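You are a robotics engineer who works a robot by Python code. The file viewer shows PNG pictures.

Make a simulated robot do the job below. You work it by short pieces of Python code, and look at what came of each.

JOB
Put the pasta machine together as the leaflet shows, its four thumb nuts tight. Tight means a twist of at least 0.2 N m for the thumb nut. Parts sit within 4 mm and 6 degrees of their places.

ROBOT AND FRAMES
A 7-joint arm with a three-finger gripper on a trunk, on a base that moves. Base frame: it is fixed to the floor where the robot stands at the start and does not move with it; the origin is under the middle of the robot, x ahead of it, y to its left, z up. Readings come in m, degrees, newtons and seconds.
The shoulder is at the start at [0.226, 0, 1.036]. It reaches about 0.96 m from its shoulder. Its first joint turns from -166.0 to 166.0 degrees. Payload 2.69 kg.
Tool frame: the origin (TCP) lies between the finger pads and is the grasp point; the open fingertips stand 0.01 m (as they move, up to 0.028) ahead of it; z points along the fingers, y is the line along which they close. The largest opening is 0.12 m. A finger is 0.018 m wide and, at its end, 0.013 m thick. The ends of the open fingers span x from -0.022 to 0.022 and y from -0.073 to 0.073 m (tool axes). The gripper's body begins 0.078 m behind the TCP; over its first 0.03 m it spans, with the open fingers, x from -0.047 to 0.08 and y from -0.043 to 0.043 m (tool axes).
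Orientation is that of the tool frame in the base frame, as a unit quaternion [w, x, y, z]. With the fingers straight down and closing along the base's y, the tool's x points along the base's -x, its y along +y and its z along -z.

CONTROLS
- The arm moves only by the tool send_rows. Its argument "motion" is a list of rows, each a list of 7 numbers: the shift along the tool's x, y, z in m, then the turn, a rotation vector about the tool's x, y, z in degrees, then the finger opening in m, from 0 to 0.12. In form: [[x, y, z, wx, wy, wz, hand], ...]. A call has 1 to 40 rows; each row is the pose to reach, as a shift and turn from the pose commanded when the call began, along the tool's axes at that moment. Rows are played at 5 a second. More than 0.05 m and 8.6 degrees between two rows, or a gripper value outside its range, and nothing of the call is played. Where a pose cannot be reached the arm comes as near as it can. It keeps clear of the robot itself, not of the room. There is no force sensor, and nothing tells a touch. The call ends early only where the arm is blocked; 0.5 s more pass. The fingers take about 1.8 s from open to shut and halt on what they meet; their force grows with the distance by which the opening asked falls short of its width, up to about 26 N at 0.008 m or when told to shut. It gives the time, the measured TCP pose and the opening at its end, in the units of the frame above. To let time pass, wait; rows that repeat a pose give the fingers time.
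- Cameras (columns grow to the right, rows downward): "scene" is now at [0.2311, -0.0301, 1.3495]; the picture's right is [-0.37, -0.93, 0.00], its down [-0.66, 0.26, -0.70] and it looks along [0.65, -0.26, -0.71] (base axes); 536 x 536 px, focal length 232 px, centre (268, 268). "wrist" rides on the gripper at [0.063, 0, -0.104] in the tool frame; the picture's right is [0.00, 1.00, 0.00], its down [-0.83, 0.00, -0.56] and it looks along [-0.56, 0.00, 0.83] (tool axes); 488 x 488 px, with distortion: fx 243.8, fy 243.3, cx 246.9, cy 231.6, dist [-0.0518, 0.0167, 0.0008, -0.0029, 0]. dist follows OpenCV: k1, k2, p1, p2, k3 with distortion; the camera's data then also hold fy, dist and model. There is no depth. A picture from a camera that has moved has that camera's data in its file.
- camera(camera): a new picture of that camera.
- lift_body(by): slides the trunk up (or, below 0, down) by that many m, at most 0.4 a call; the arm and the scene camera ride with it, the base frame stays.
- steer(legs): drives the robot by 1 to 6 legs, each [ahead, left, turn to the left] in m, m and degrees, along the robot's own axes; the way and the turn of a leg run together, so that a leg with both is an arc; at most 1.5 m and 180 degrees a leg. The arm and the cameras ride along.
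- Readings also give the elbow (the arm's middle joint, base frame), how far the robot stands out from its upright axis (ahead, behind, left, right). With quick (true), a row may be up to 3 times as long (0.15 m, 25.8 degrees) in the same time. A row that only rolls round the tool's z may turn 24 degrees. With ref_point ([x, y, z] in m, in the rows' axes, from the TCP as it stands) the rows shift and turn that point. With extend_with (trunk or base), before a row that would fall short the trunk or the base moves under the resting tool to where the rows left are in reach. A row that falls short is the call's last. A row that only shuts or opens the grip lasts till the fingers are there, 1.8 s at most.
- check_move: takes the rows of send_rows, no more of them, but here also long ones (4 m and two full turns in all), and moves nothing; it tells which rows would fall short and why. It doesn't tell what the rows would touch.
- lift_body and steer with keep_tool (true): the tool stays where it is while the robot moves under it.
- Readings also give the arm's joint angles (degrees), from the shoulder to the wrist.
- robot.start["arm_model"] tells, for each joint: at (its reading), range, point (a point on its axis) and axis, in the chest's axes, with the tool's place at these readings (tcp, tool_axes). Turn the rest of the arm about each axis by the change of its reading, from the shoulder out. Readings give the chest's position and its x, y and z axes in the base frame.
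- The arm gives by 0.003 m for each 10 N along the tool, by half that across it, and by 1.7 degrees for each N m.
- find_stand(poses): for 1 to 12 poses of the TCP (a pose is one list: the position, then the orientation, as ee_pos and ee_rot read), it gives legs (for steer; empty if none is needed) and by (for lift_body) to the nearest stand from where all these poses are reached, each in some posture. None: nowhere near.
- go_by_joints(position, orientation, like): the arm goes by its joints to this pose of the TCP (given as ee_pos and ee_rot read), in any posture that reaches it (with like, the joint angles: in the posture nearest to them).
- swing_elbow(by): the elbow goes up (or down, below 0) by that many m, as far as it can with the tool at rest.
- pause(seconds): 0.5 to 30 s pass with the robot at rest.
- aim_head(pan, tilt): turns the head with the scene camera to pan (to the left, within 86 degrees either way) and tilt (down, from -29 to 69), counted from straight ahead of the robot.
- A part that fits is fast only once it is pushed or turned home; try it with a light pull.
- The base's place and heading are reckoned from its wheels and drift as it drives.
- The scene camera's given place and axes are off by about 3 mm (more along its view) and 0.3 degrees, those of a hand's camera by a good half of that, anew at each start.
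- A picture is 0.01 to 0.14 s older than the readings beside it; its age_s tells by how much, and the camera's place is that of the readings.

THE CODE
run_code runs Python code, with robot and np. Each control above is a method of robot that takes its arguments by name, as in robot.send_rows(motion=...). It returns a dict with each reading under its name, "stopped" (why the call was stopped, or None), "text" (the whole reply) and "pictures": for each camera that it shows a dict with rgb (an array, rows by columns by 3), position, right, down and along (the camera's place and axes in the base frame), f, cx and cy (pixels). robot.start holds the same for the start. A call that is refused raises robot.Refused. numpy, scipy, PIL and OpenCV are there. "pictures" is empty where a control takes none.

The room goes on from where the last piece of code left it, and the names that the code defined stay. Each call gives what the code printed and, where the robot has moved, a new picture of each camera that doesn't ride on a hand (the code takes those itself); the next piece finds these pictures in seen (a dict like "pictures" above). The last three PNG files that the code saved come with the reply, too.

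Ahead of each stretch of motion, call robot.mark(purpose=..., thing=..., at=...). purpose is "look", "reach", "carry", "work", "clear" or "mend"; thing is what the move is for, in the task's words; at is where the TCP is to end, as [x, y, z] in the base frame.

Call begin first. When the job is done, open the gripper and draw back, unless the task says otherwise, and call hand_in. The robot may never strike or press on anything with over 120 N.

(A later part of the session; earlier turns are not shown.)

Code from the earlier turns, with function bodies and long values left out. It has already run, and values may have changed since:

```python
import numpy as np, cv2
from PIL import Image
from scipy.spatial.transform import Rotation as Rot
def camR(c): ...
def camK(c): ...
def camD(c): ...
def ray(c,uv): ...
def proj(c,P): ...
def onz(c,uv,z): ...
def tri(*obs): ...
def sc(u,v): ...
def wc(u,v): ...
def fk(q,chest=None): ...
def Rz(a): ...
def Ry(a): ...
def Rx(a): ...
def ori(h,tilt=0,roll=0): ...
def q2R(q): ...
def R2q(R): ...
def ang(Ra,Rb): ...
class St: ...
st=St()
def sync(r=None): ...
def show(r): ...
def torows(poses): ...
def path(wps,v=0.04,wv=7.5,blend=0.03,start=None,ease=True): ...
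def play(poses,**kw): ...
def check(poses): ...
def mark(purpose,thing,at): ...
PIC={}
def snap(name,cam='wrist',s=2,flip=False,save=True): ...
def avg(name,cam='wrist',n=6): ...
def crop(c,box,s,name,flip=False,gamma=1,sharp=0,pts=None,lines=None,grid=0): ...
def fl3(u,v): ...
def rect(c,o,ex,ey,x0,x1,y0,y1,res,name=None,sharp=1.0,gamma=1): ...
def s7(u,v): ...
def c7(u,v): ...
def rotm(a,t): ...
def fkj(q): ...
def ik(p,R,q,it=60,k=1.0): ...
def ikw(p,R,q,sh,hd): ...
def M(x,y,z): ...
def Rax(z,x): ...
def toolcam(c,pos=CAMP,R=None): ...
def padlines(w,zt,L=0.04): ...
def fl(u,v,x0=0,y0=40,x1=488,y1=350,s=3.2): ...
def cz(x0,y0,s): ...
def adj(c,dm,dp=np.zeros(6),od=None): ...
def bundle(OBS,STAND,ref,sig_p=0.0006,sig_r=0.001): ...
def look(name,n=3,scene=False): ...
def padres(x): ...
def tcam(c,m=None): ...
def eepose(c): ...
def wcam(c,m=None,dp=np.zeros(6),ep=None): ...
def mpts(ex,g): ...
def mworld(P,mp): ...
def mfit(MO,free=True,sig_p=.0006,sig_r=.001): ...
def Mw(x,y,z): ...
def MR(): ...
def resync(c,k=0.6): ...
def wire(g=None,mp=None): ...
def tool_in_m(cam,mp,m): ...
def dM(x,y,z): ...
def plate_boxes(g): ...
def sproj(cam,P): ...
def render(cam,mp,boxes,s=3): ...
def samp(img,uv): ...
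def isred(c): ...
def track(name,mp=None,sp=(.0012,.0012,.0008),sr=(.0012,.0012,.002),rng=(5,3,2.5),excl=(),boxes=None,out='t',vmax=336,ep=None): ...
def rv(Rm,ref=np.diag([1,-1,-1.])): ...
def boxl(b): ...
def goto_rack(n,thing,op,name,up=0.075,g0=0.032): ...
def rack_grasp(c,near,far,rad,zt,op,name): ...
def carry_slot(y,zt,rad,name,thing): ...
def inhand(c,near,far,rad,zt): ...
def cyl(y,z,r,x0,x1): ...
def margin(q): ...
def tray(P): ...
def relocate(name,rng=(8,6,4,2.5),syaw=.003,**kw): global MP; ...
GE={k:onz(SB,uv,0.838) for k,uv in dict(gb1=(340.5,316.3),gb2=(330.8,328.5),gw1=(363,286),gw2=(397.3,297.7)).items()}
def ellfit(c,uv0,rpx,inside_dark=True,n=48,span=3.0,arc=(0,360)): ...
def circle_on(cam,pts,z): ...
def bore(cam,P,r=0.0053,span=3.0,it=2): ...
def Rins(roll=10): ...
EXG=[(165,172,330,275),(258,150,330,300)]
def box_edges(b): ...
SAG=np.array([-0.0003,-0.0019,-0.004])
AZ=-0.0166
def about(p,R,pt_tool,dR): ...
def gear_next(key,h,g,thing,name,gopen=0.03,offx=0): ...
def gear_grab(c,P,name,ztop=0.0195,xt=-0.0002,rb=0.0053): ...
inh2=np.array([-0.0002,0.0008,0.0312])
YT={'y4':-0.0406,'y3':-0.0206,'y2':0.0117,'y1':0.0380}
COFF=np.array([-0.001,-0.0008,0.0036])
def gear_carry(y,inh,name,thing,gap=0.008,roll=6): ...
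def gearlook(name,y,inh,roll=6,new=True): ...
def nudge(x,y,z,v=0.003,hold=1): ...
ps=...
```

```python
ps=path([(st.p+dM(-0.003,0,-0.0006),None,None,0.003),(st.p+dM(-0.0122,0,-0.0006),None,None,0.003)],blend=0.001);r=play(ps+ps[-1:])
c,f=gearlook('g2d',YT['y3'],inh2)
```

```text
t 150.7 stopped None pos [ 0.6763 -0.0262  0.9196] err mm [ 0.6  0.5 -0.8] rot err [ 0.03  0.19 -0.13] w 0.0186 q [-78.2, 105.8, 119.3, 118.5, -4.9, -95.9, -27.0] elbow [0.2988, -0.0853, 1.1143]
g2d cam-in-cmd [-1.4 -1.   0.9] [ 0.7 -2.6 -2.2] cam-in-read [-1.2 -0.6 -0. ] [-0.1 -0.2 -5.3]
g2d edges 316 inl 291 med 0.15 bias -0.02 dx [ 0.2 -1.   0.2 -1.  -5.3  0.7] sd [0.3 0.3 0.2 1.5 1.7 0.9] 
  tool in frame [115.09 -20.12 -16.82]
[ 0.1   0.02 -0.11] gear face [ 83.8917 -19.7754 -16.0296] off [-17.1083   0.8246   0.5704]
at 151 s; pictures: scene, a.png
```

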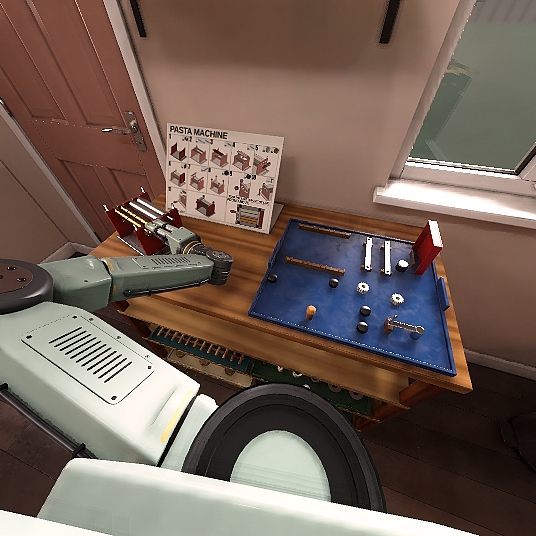

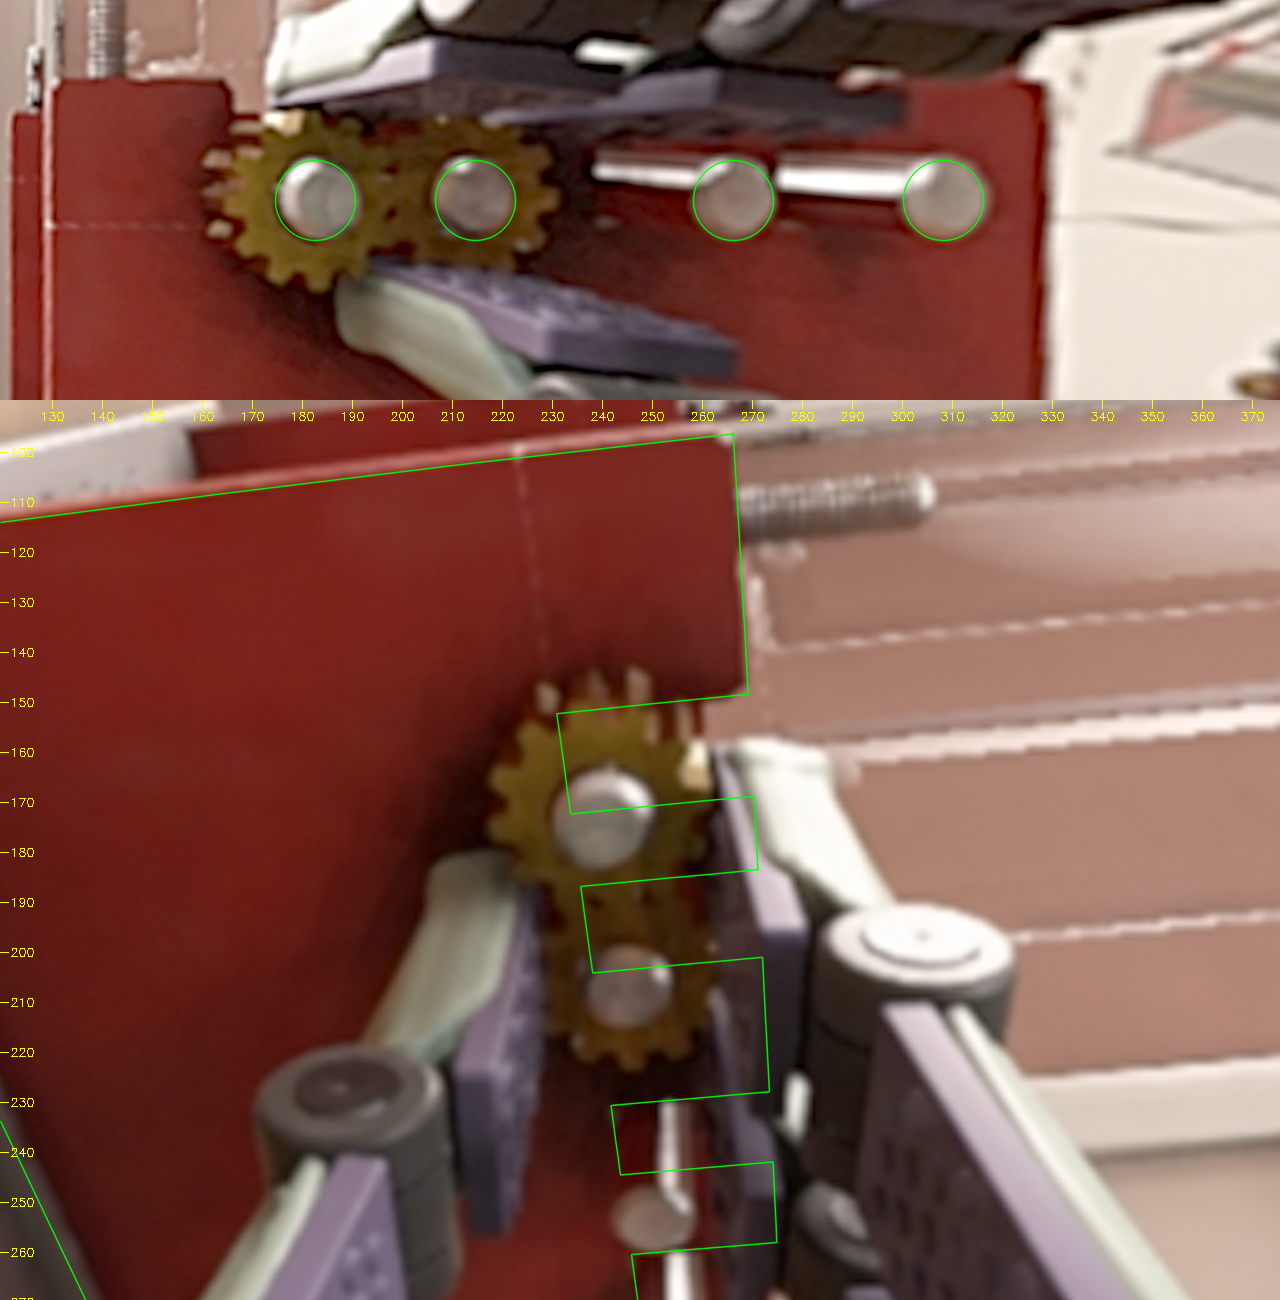

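```python
GE['gw1'][2]=0.8385;GE['gw2'][2]=0.8385
c=gear_next('gw1',-29,0.038,'white gear','gw1a')
cam=wcam(c);P,rr,m=bore(cam,GE['gw1'],span=4);print(P,rr,m,'in tool',(P-eepose(c)[0])@eepose(c)[1]*1000)
crop(cam,(170,110,330,270),6,'a',grid=10,gamma=1,pts=[P])
```

```text
t 151.5 stopped None pos [ 0.6763 -0.0262  0.9196] err mm [ 0.6  0.5 -0.8] rot err [ 0.03  0.19 -0.13] w 0.0305 q [-78.2, 105.8, 119.3, 118.5, -4.9, -95.9, -27.0] elbow [0.2988, -0.0853, 1.1143]
19
every row is in reach
t 155.8 stopped None pos [ 0.6204 -0.6131  0.8809] err mm [-0.6  0.7  0.9] rot err [ 0.11 -0.03 -0.18] w 0.0378 q [-31.3, 99.5, 84.6, 109.8, -100.7, -91.9, -49.8] elbow [0.5157, -0.2692, 1.0945]
gw1a cam-in-cmd [-0.6 -1.2  0.1] [-0.7  1.1 -2.5] cam-in-read [-1.5 -1.5  1. ] [ 1.2  0.6 -5.7]
[ 0.6218 -0.6134  0.8385] 0.005116716024919373 0.08415345502292906 in tool [-0.7393  0.3929 41.9582]
at 156 s; pictures: scene, a.png
```

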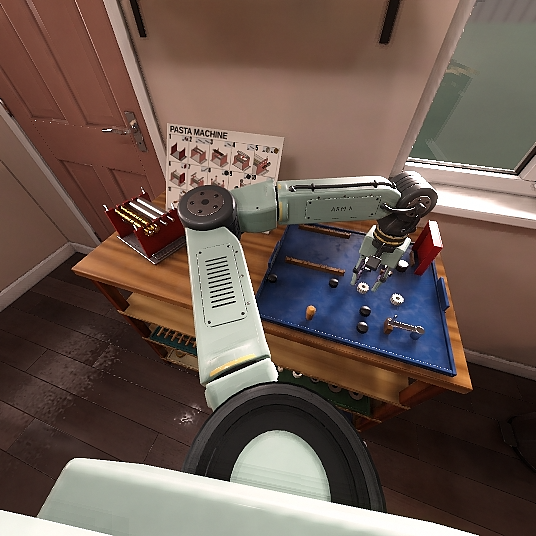

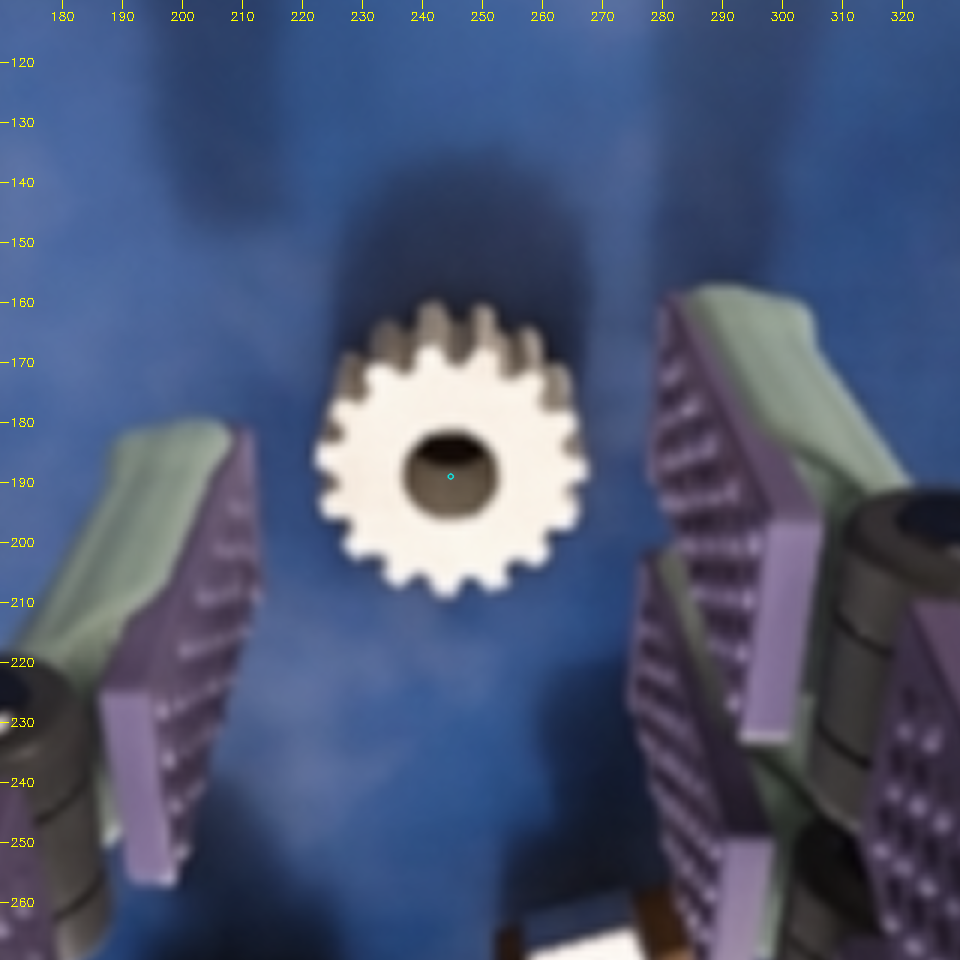

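```python
t=gear_grab(c,P,'gw1b',ztop=0.019,xt=-0.0002)
```

```text
move [-0.5393 -0.3571 22.9582]
t 157.7 stopped None pos [ 0.6216 -0.6155  0.856 ] err mm [ 0.3 -1.2 -1. ] rot err [ 0.11 -0.03 -0.18] w 0.0241 q [-31.0, 97.6, 86.7, 110.4, -98.2, -90.6, -50.2] elbow [0.5202, -0.2698, 1.0829]
gw1b cam-in-cmd [-0.9 -0.4  1.3] [-3.  -1.4 -3.2] cam-in-read [0.  0.5 0.3] [-1.  -1.9 -6.4]
[ 0.6221 -0.6135  0.8385] 0.005127375551625902 0.06405906914144907 in tool [ 0.5567  0.9039 17.4508]
at 158 s; pictures: scene, a.png
```

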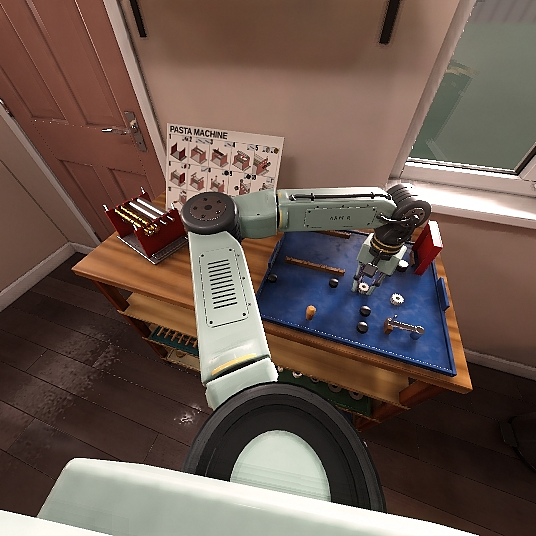

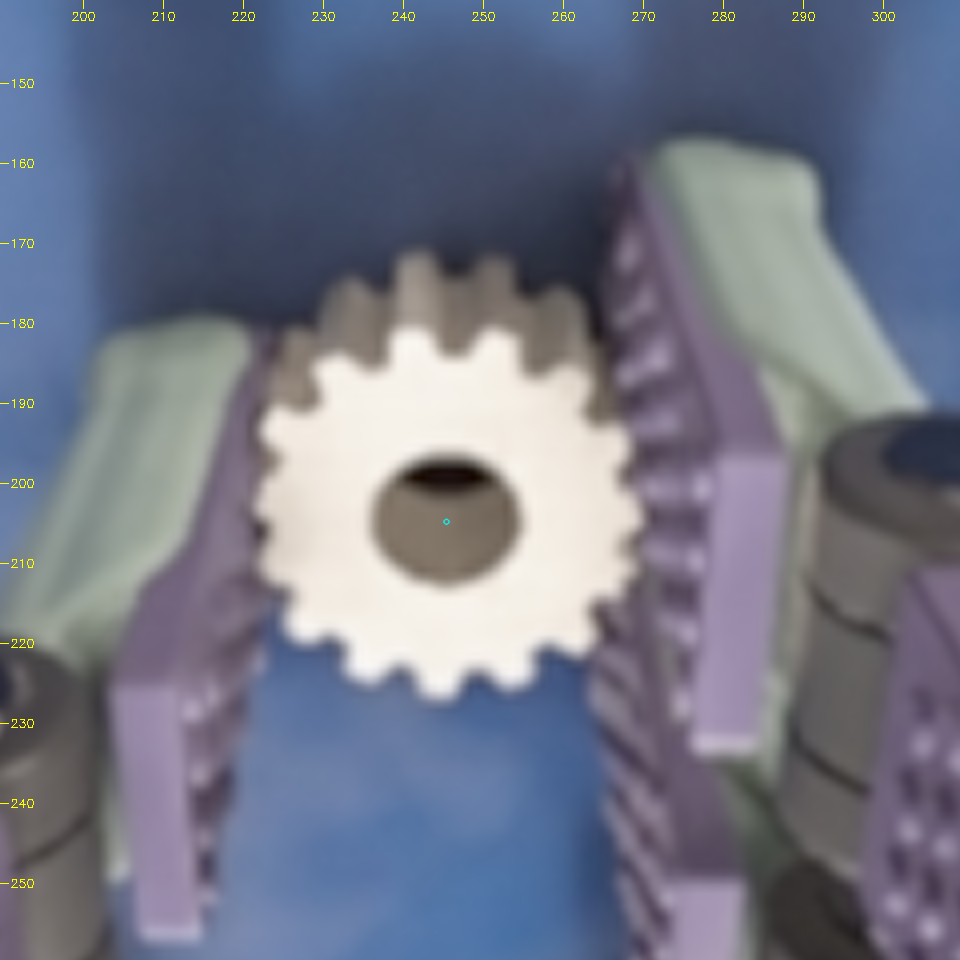

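```python
inh3=np.array([0.0005,0.0009,0.0313]);COFF=np.array([-0.002,-0.0013,0.0047])
gear_carry(YT['y2'],inh3,'g3a','white gear',roll=3,gap=0.005)
c,f=gearlook('g3a',YT['y2'],inh3,roll=3)
```

```text
19
every row is in reach
t 162.0 stopped None pos [ 0.6938 -0.0616  0.9198] err mm [-0.5  0.3 -0.4] rot err [0.19 0.13 0.08] w 0.0241 q [-71.2, 107.6, 121.1, 117.9, -9.8, -100.1, -32.6] elbow [0.3359, -0.1035, 1.124]
g3a cam-in-cmd [ 0.  -1.7 -0.3] [-0.4  4.6 -0.1] cam-in-read [-0.4 -1.3 -0.3] [ 1.5  3.1 -3.6]
g3a edges 146 inl 136 med 0.12 bias -0.31 dx [ 2.  -0.1  0.2 -2.1 -2.  -2.2] sd [0.3 0.6 0.2 2.7 1.6 3.7] 
  tool in frame [136.39  12.78 -17.  ]
[-0.11  0.02  0.03] gear face [105.0863  12.3093 -16.0689] off [4.0863 0.6093 0.5311]
at 162 s; pictures: scene, a.png
```

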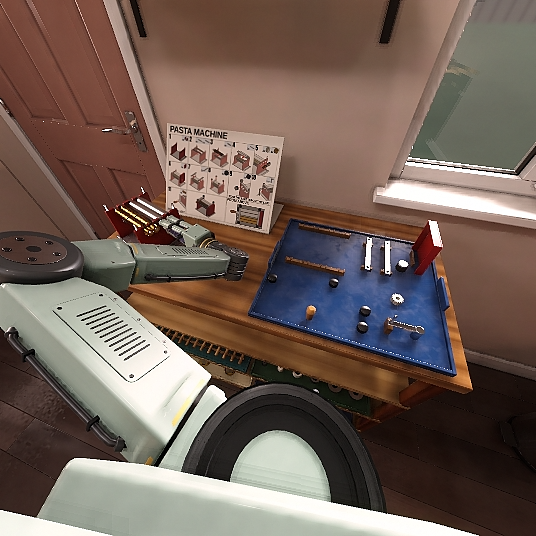

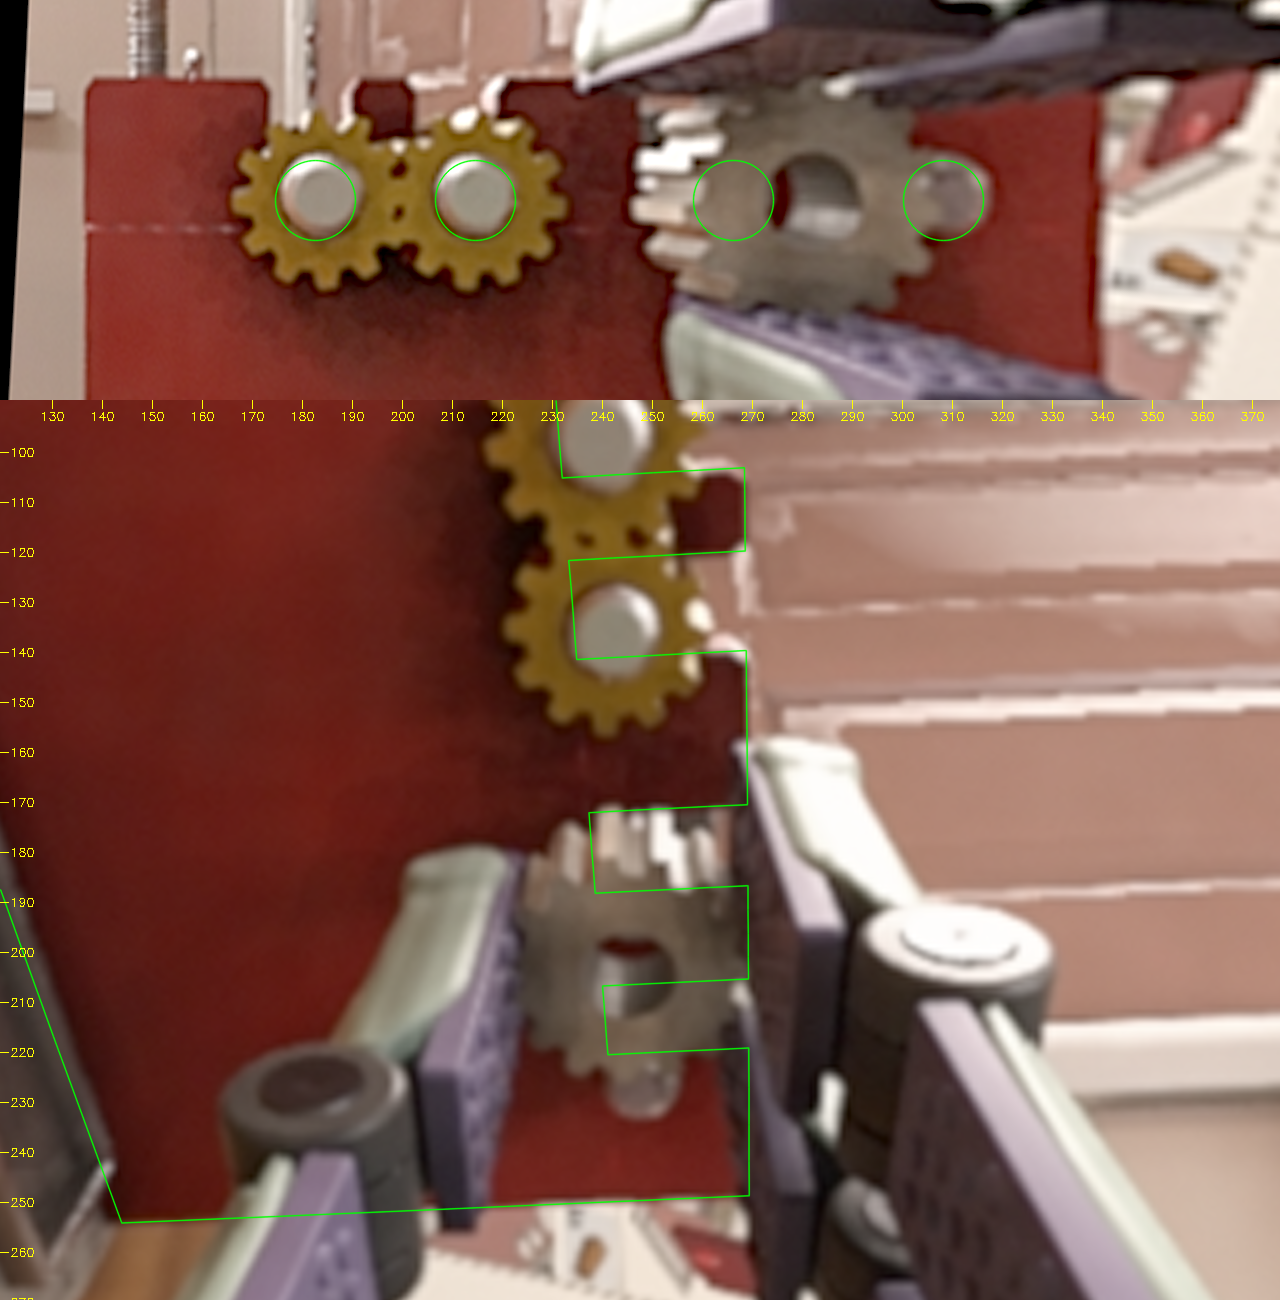

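```python
ps=path([(st.p+dM(-0.002,-0.0005,-0.0002),None,None,0.002),(st.p+dM(-0.008,-0.0005,-0.0002),None,None,0.0017)],blend=0.0005);r=play(ps+ps[-1:])
c,f=gearlook('g3b',YT['y2'],inh3,roll=3)
```

```text
t 163.5 stopped None pos [ 0.6973 -0.0539  0.9199] err mm [-0.4  0.8 -0.1] rot err [0.19 0.13 0.08] w 0.0241 q [-71.3, 107.4, 121.1, 116.7, -9.6, -98.9, -32.4] elbow [0.3364, -0.1014, 1.1257]
g3b cam-in-cmd [-1.2 -1.6  0.3] [ 1.2  1.2 -1.7] cam-in-read [-1.8 -1.5 -0.1] [ 3.  -0.2 -5.3]
g3b edges 145 inl 134 med 0.1 bias -0.22 dx [ 1.9 -0.7  0.2 -0.9 -1.8 -2.7] sd [0.3 0.5 0.2 2.5 1.4 3.7] 
  tool in frame [128.46  13.15 -17.02]
[-0.11  0.02 -0.09] gear face [ 97.1573  12.7477 -16.0827] off [-3.8427  1.0477  0.5173]
at 164 s; pictures: scene, a.png
```

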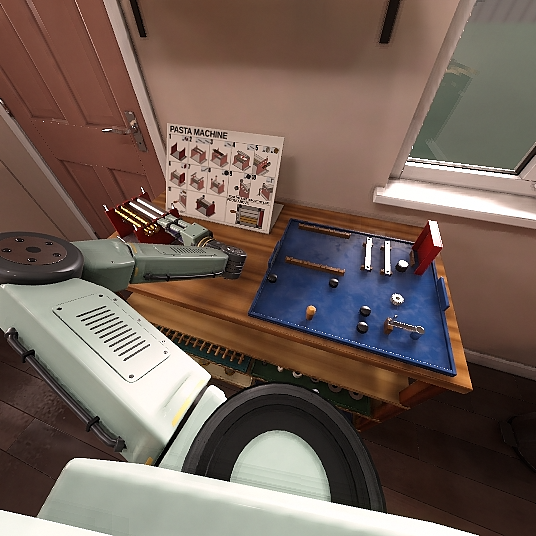

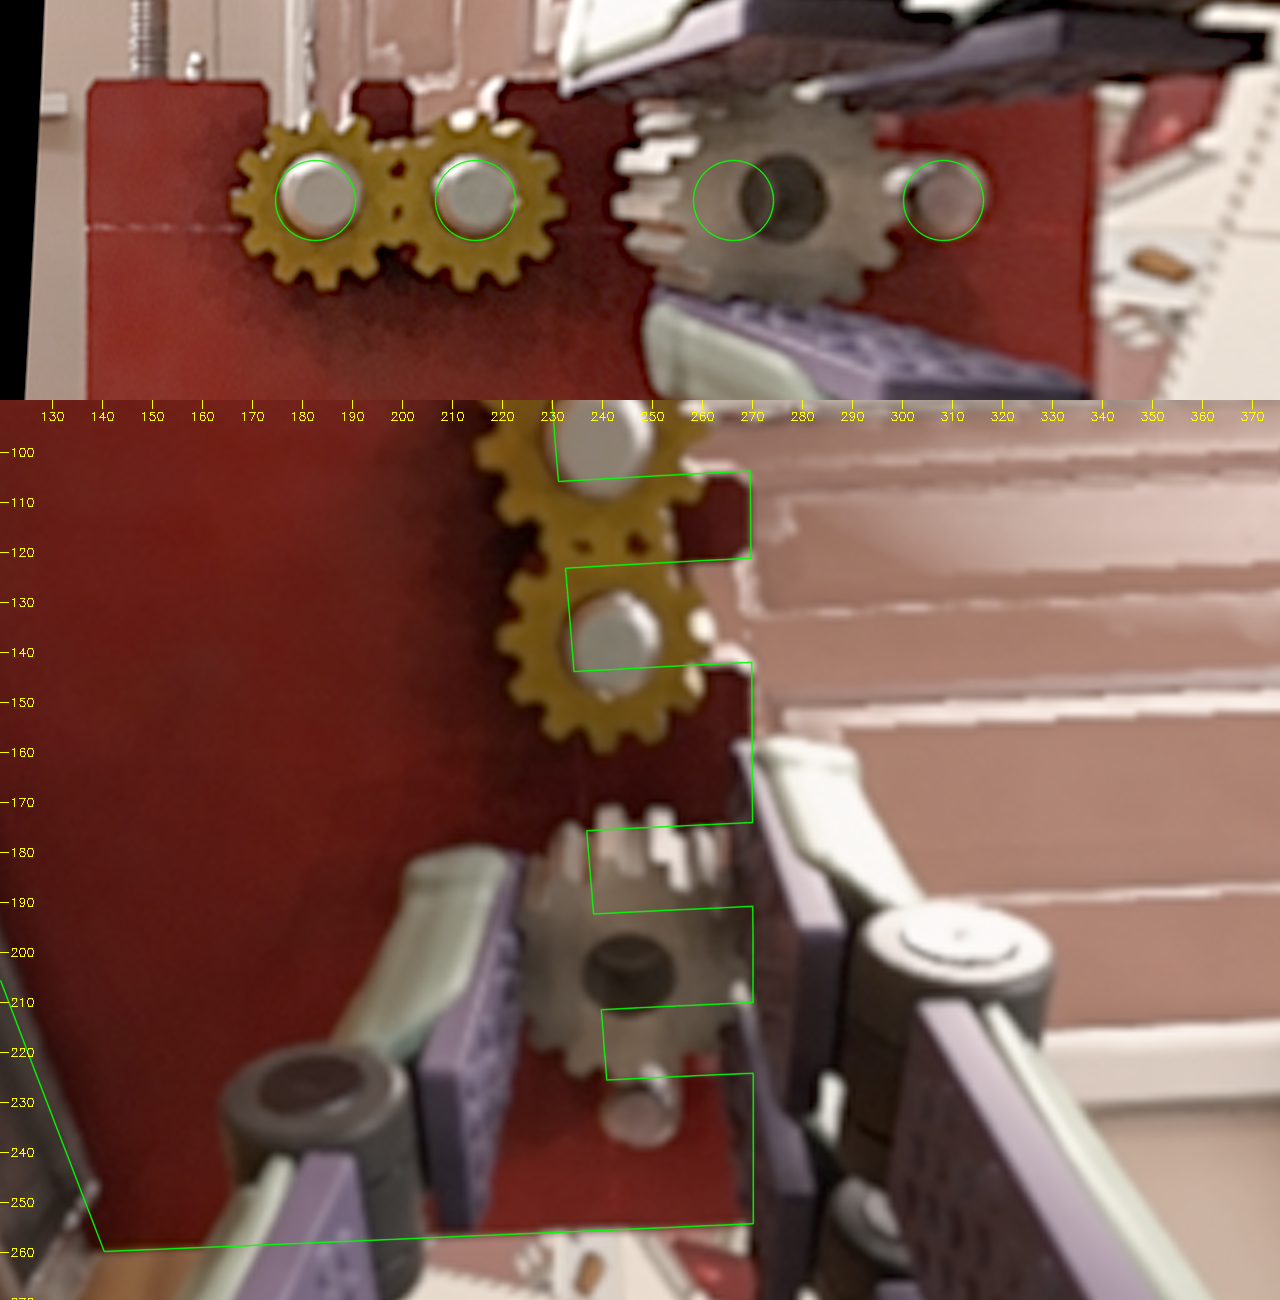

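```python
ps=path([(st.p+dM(-0.003,-0.0005,-0.0002),None,None,0.003),(st.p+dM(-0.0131,-0.0008,-0.0002),None,None,0.0035)],blend=0.001);r=play(ps+ps[-1:])
c,f=gearlook('g3c',YT['y2'],inh3,roll=3)
```

```text
t 164.8 stopped None pos [ 0.7031 -0.0434  0.9194] err mm [-0.1 -0.6 -0.4] rot err [0.19 0.13 0.08] w 0.0241 q [-71.6, 107.2, 121.3, 114.7, -9.0, -97.0, -32.1] elbow [0.333, -0.1022, 1.1207]
g3c cam-in-cmd [-1.9 -2.4 -1.1] [-0.5  1.3 -0.2] cam-in-read [-1.5 -2.  -0.4] [ 1.3 -0.2 -3.8]
g3c edges 134 inl 122 med 0.11 bias -0.23 dx [ 1.7  0.6  0.4 -2.  -1.7 -2.6] sd [0.2 0.5 0.2 2.7 1.4 3.7] 
  tool in frame [115.57  12.38 -17.59]
[-0.13  0.01 -0.09] gear face [ 84.2725  11.9727 -16.6544] off [-16.7275   0.2727  -0.0544]
at 165 s; pictures: scene, a.png
```

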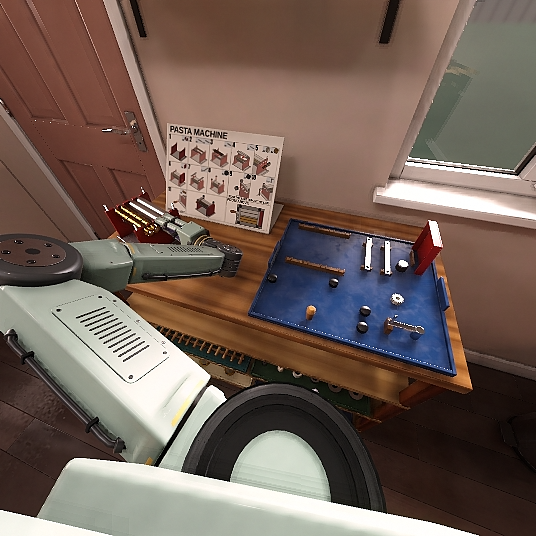

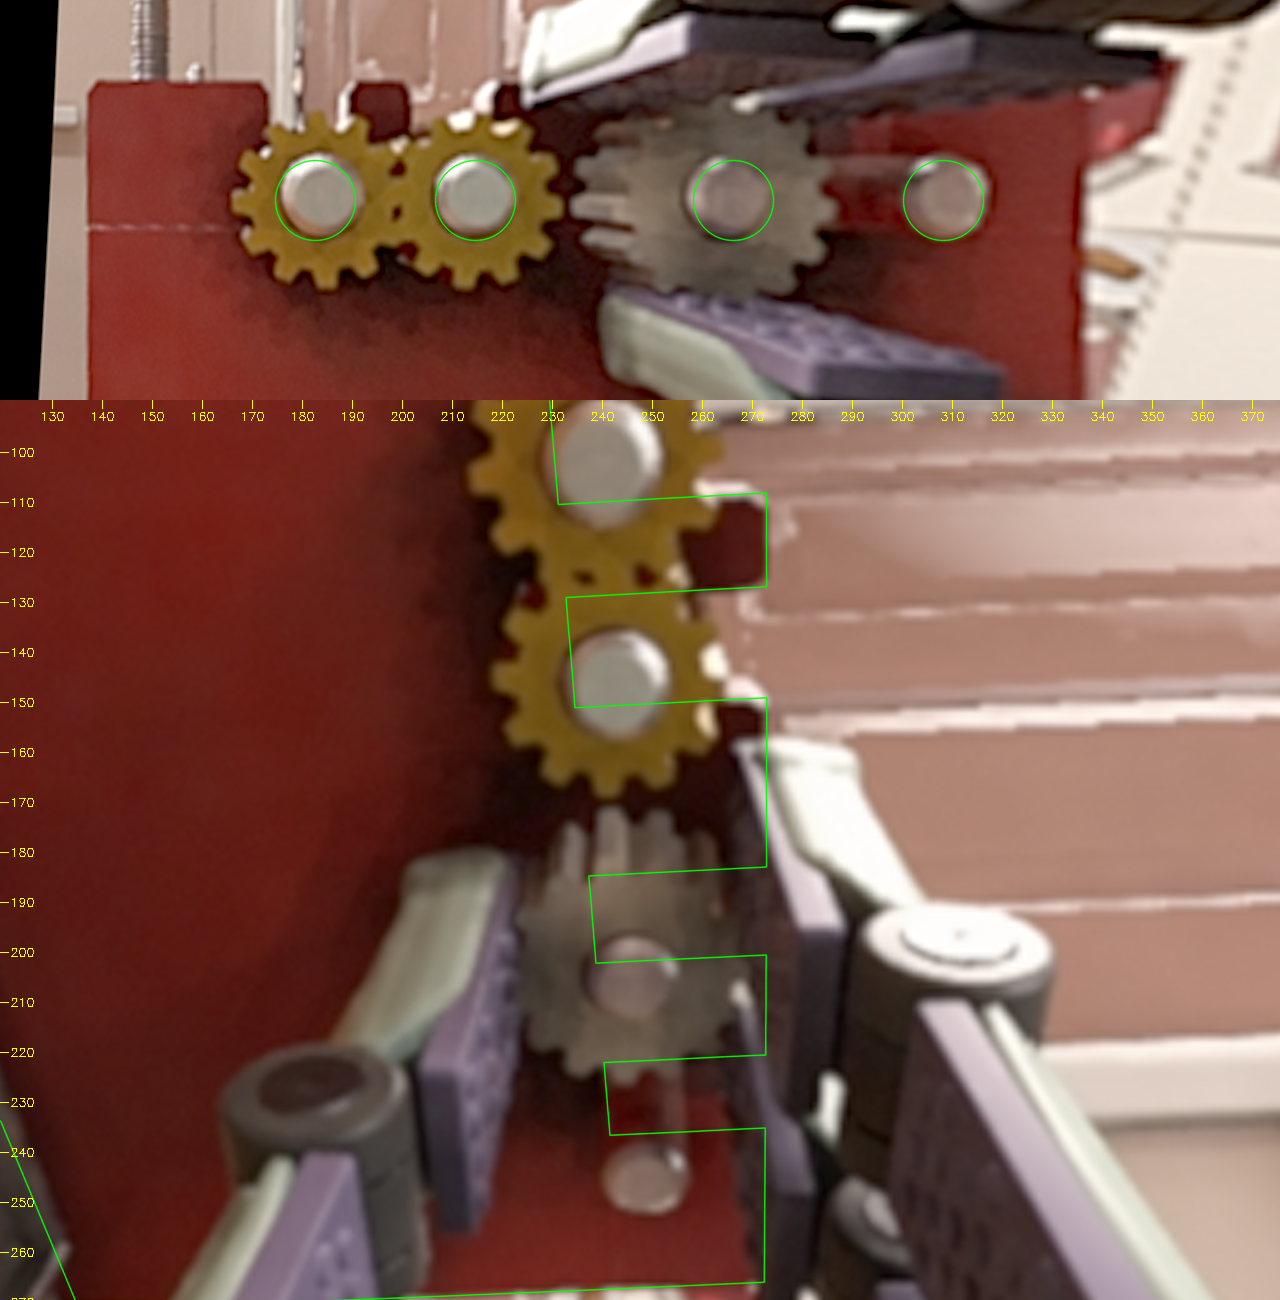

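```python
c=gear_next('gw2',-29,0.038,'white gear','gw2a',gopen=0.035)
cam=wcam(c);P,rr,m=bore(cam,GE['gw2'],span=4);print(P,rr,m,'in tool',(P-eepose(c)[0])@eepose(c)[1]*1000)
crop(cam,(0,0,488,350),3,'a',grid=20,gamma=1,pts=[P])
```

```text
t 165.4 stopped None pos [ 0.703  -0.0434  0.9191] err mm [-0.2 -0.6 -0.7] rot err [0.19 0.13 0.08] w 0.0352 q [-71.6, 107.2, 121.3, 114.8, -9.0, -97.0, -32.1] elbow [0.333, -0.1022, 1.1207]
20
every row is in reach
t 170.0 stopped None pos [ 0.5957 -0.7013  0.8801] err mm [-0.3  0.6  0.1] rot err [ 0.14  0.08 -0.07] w 0.0366 q [-18.1, 97.9, 83.9, 105.2, -99.2, -93.9, -58.5] elbow [0.5496, -0.3463, 1.0851]
gw2a cam-in-cmd [0.3 0.3 0.8] [-1.   0.8 -3.9] cam-in-read [-0.  -0.   1.1] [ 0.4 -1.6 -5.2]
[ 0.597  -0.7025  0.8385] 0.006336259255815865 0.3161741761777922 in tool [-1.804  -1.1471 41.1785]
at 170 s; pictures: scene, a.png
```

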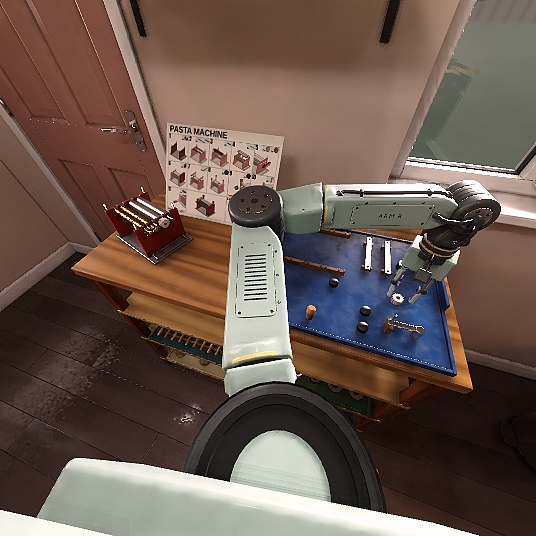

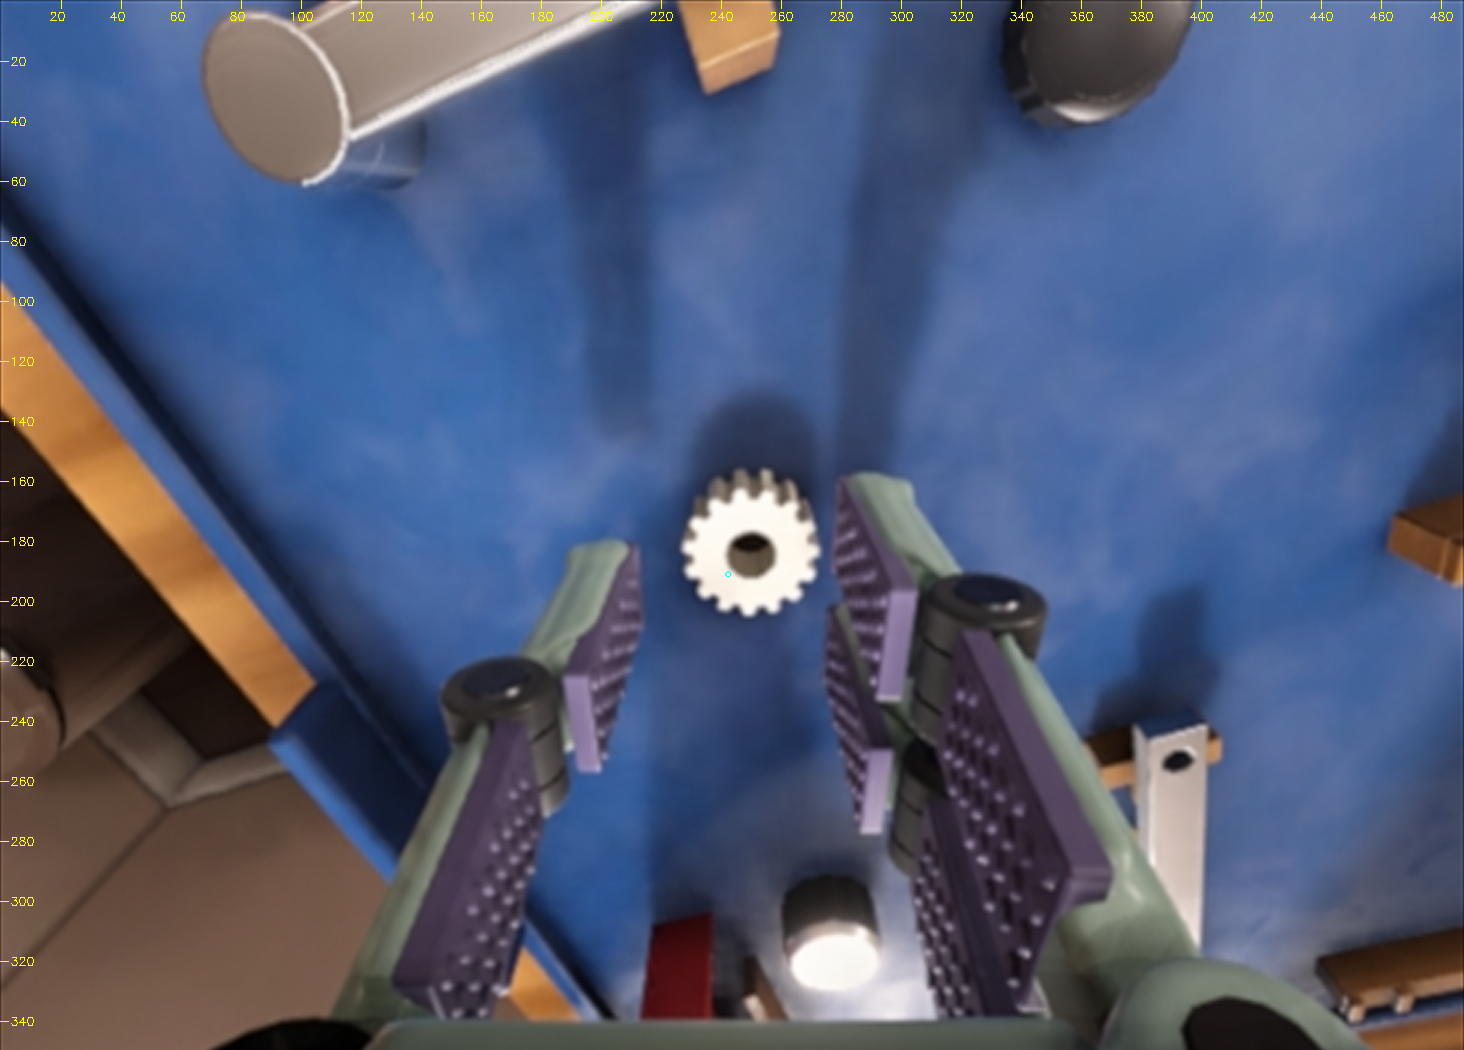

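```python
P,rr,m=bore(cam,onz(cam,(250,184.5),0.8385),span=3);print(P,rr,m,'in tool',(P-eepose(c)[0])@eepose(c)[1]*1000)
if m<0.15 and abs(rr-0.0052)<0.0004: t=gear_grab(c,P,'gw2b',ztop=0.019,xt=-0.0005)
```

```text
[ 0.5957 -0.6963  0.8385] 0.005073759176090805 0.09684603437775481 in tool [ 2.3793  3.6955 41.1897]
move [ 2.8793  2.9455 22.1897]
t 172.0 stopped None pos [ 0.5944 -0.6978  0.8565] err mm [-0.5  0.1 -1.3] rot err [0.14 0.08 0.04] w 0.024 q [-18.8, 96.4, 86.3, 106.5, -97.2, -91.9, -58.7] elbow [0.5481, -0.3403, 1.0782]
gw2b cam-in-cmd [-1.7 -1.2  0.7] [-3.6  2.1 -5.2] cam-in-read [-1.9 -0.8 -0.5] [-2.2 -0.3 -4.6]
[ 0.5954 -0.6969  0.8385] 0.005149257504175719 0.08174794262806595 in tool [ 0.4667  0.855  18.3166]
at 172 s; pictures: scene, a.png
```

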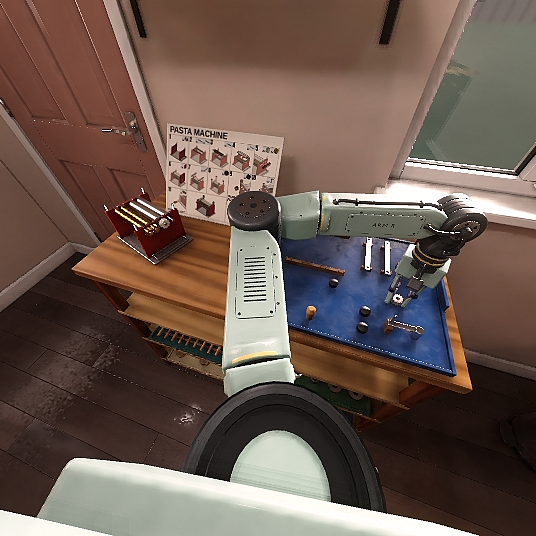

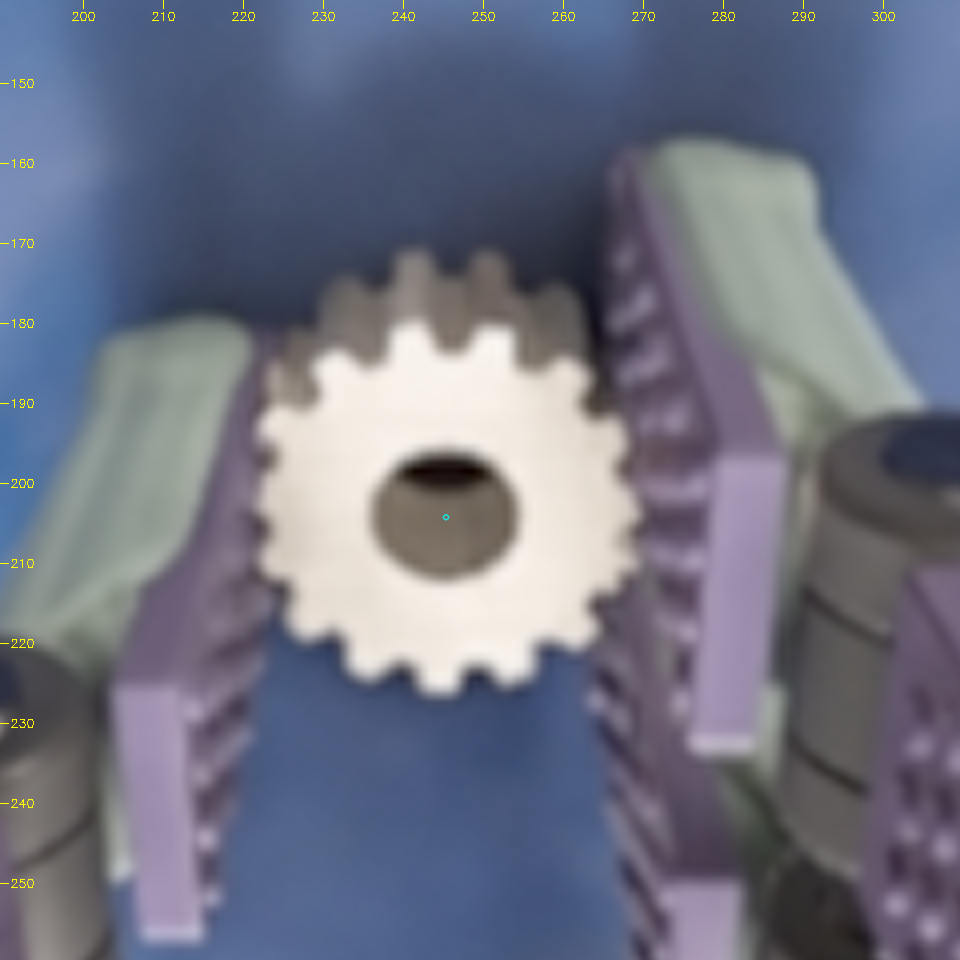

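```python
inh4=np.array([0.0004,0.0009,0.0321]);COFF=np.array([-0.0015,-0.0018,0.0046])
gear_carry(YT['y1'],inh4,'g4a','white gear',roll=6,gap=0.006)
c,f=gearlook('g4a',YT['y1'],inh4,roll=6)
```

```text
21
every row is in reach
t 176.7 stopped None pos [ 0.7167 -0.0779  0.9204] err mm [ 0.9 -1.7  0.4] rot err [-0.08  0.04  0.05] w 0.024 q [-66.1, 109.0, 122.5, 115.1, -13.6, -100.2, -31.5] elbow [0.3614, -0.1172, 1.1304]
g4a cam-in-cmd [-1.8 -0.7 -1.1] [ 1.7  1.3 -3.5] cam-in-read [-0.2 -1.4  0.1] [-0.   0.6 -3.4]
g4a edges 135 inl 104 med 0.26 bias 0.24 dx [ 0.7  0.5  0.2 -1.6 -1.6 -2.6] sd [0.4 0.5 0.2 1.4 2.3 2.2] 
  tool in frame [139.74  39.25 -16.39]
[ 0.05 -0.14 -0.1 ] gear face [107.6389  39.0004 -15.5266] off [6.6389 1.0004 1.0734]
at 177 s; pictures: scene, a.png
```

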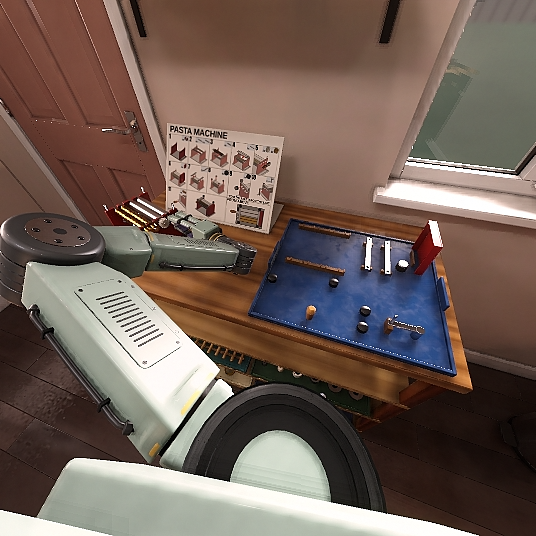

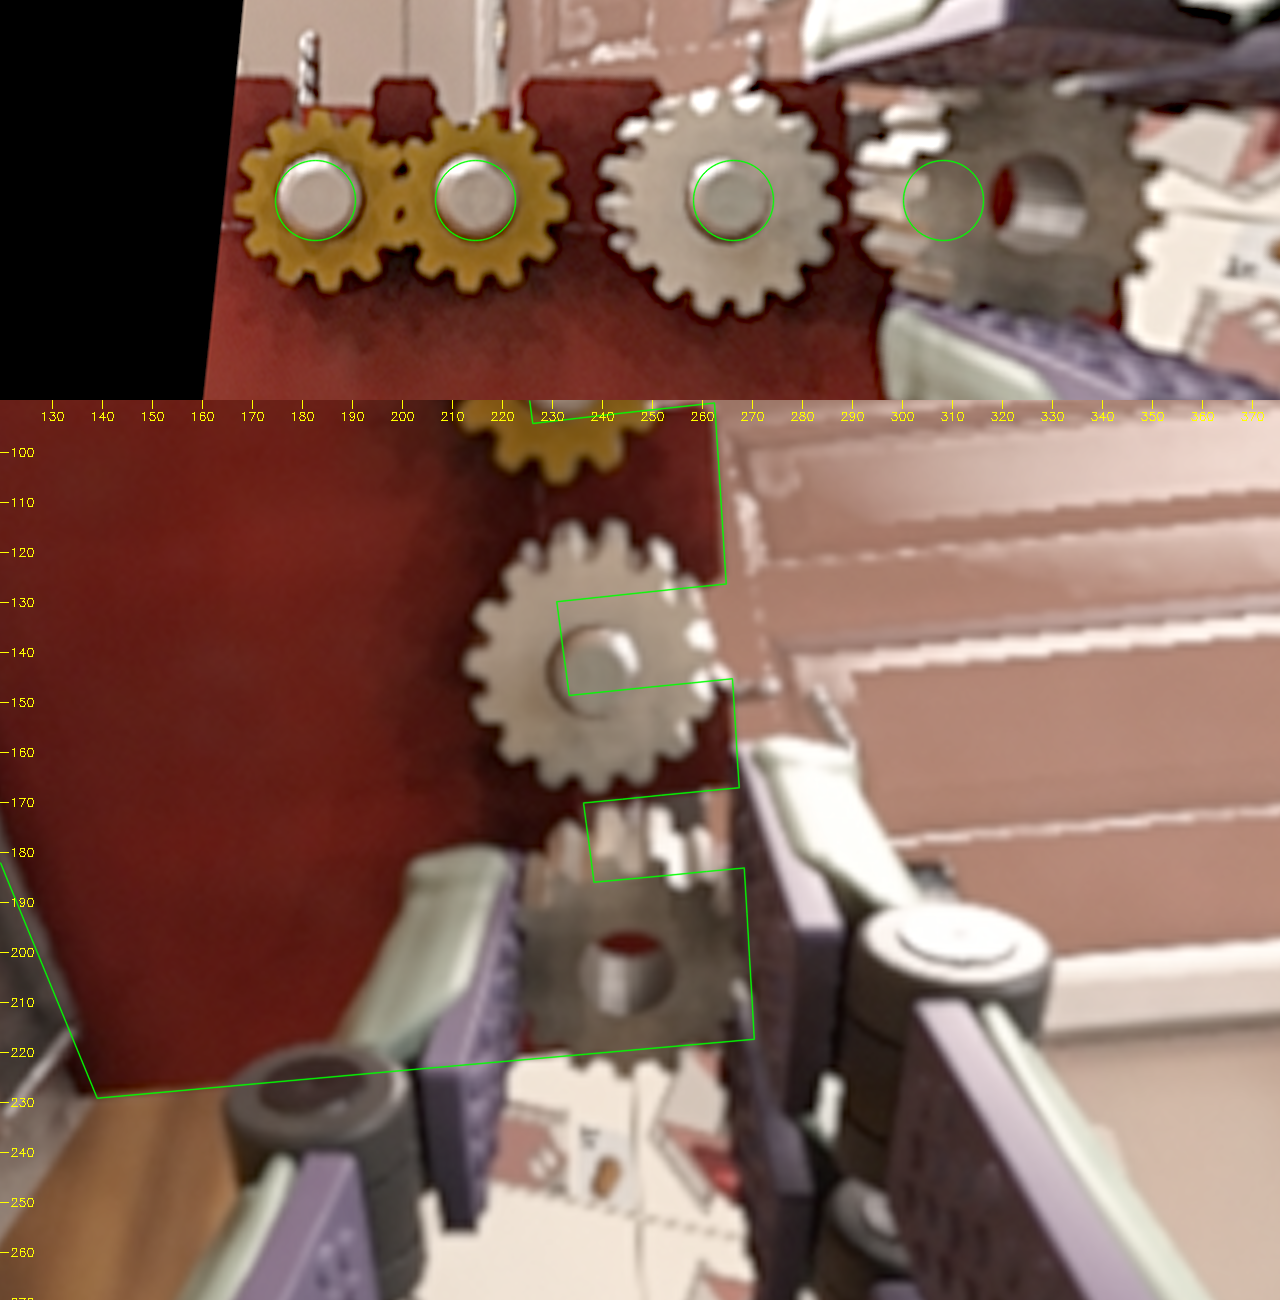

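```python
nudge(-3.6,-1.2,-0.8,v=0.003)
c,f=gearlook('g4b',YT['y1'],inh4,roll=6)
```

```text
t 177.4 stopped None pos [ 0.716  -0.0726  0.9182] err mm [-0.4 -0.2 -1. ] rot err [-0.08  0.04  0.05] w 0.024 q [-66.3, 108.9, 122.6, 114.7, -13.3, -99.8, -31.5] elbow [0.3638, -0.1175, 1.1325]
g4b cam-in-cmd [-1.4 -1.5 -1.9] [ 1.7  0.9 -4.2] cam-in-read [-1.5 -0.6 -1.6] [-0.1  0.3 -4.2]
g4b edges 117 inl 93 med 0.28 bias 0.17 dx [ 1.9  0.   1.1 -1.1 -1.  -4. ] sd [0.4 0.5 0.2 1.6 2.4 2.1] 
  tool in frame [136.07  38.06 -17.34]
[ 0.03 -0.13 -0.19] gear face [103.9709  37.8663 -16.4714] off [ 2.9709 -0.1337  0.1286]
at 177 s; pictures: scene, a.png
```

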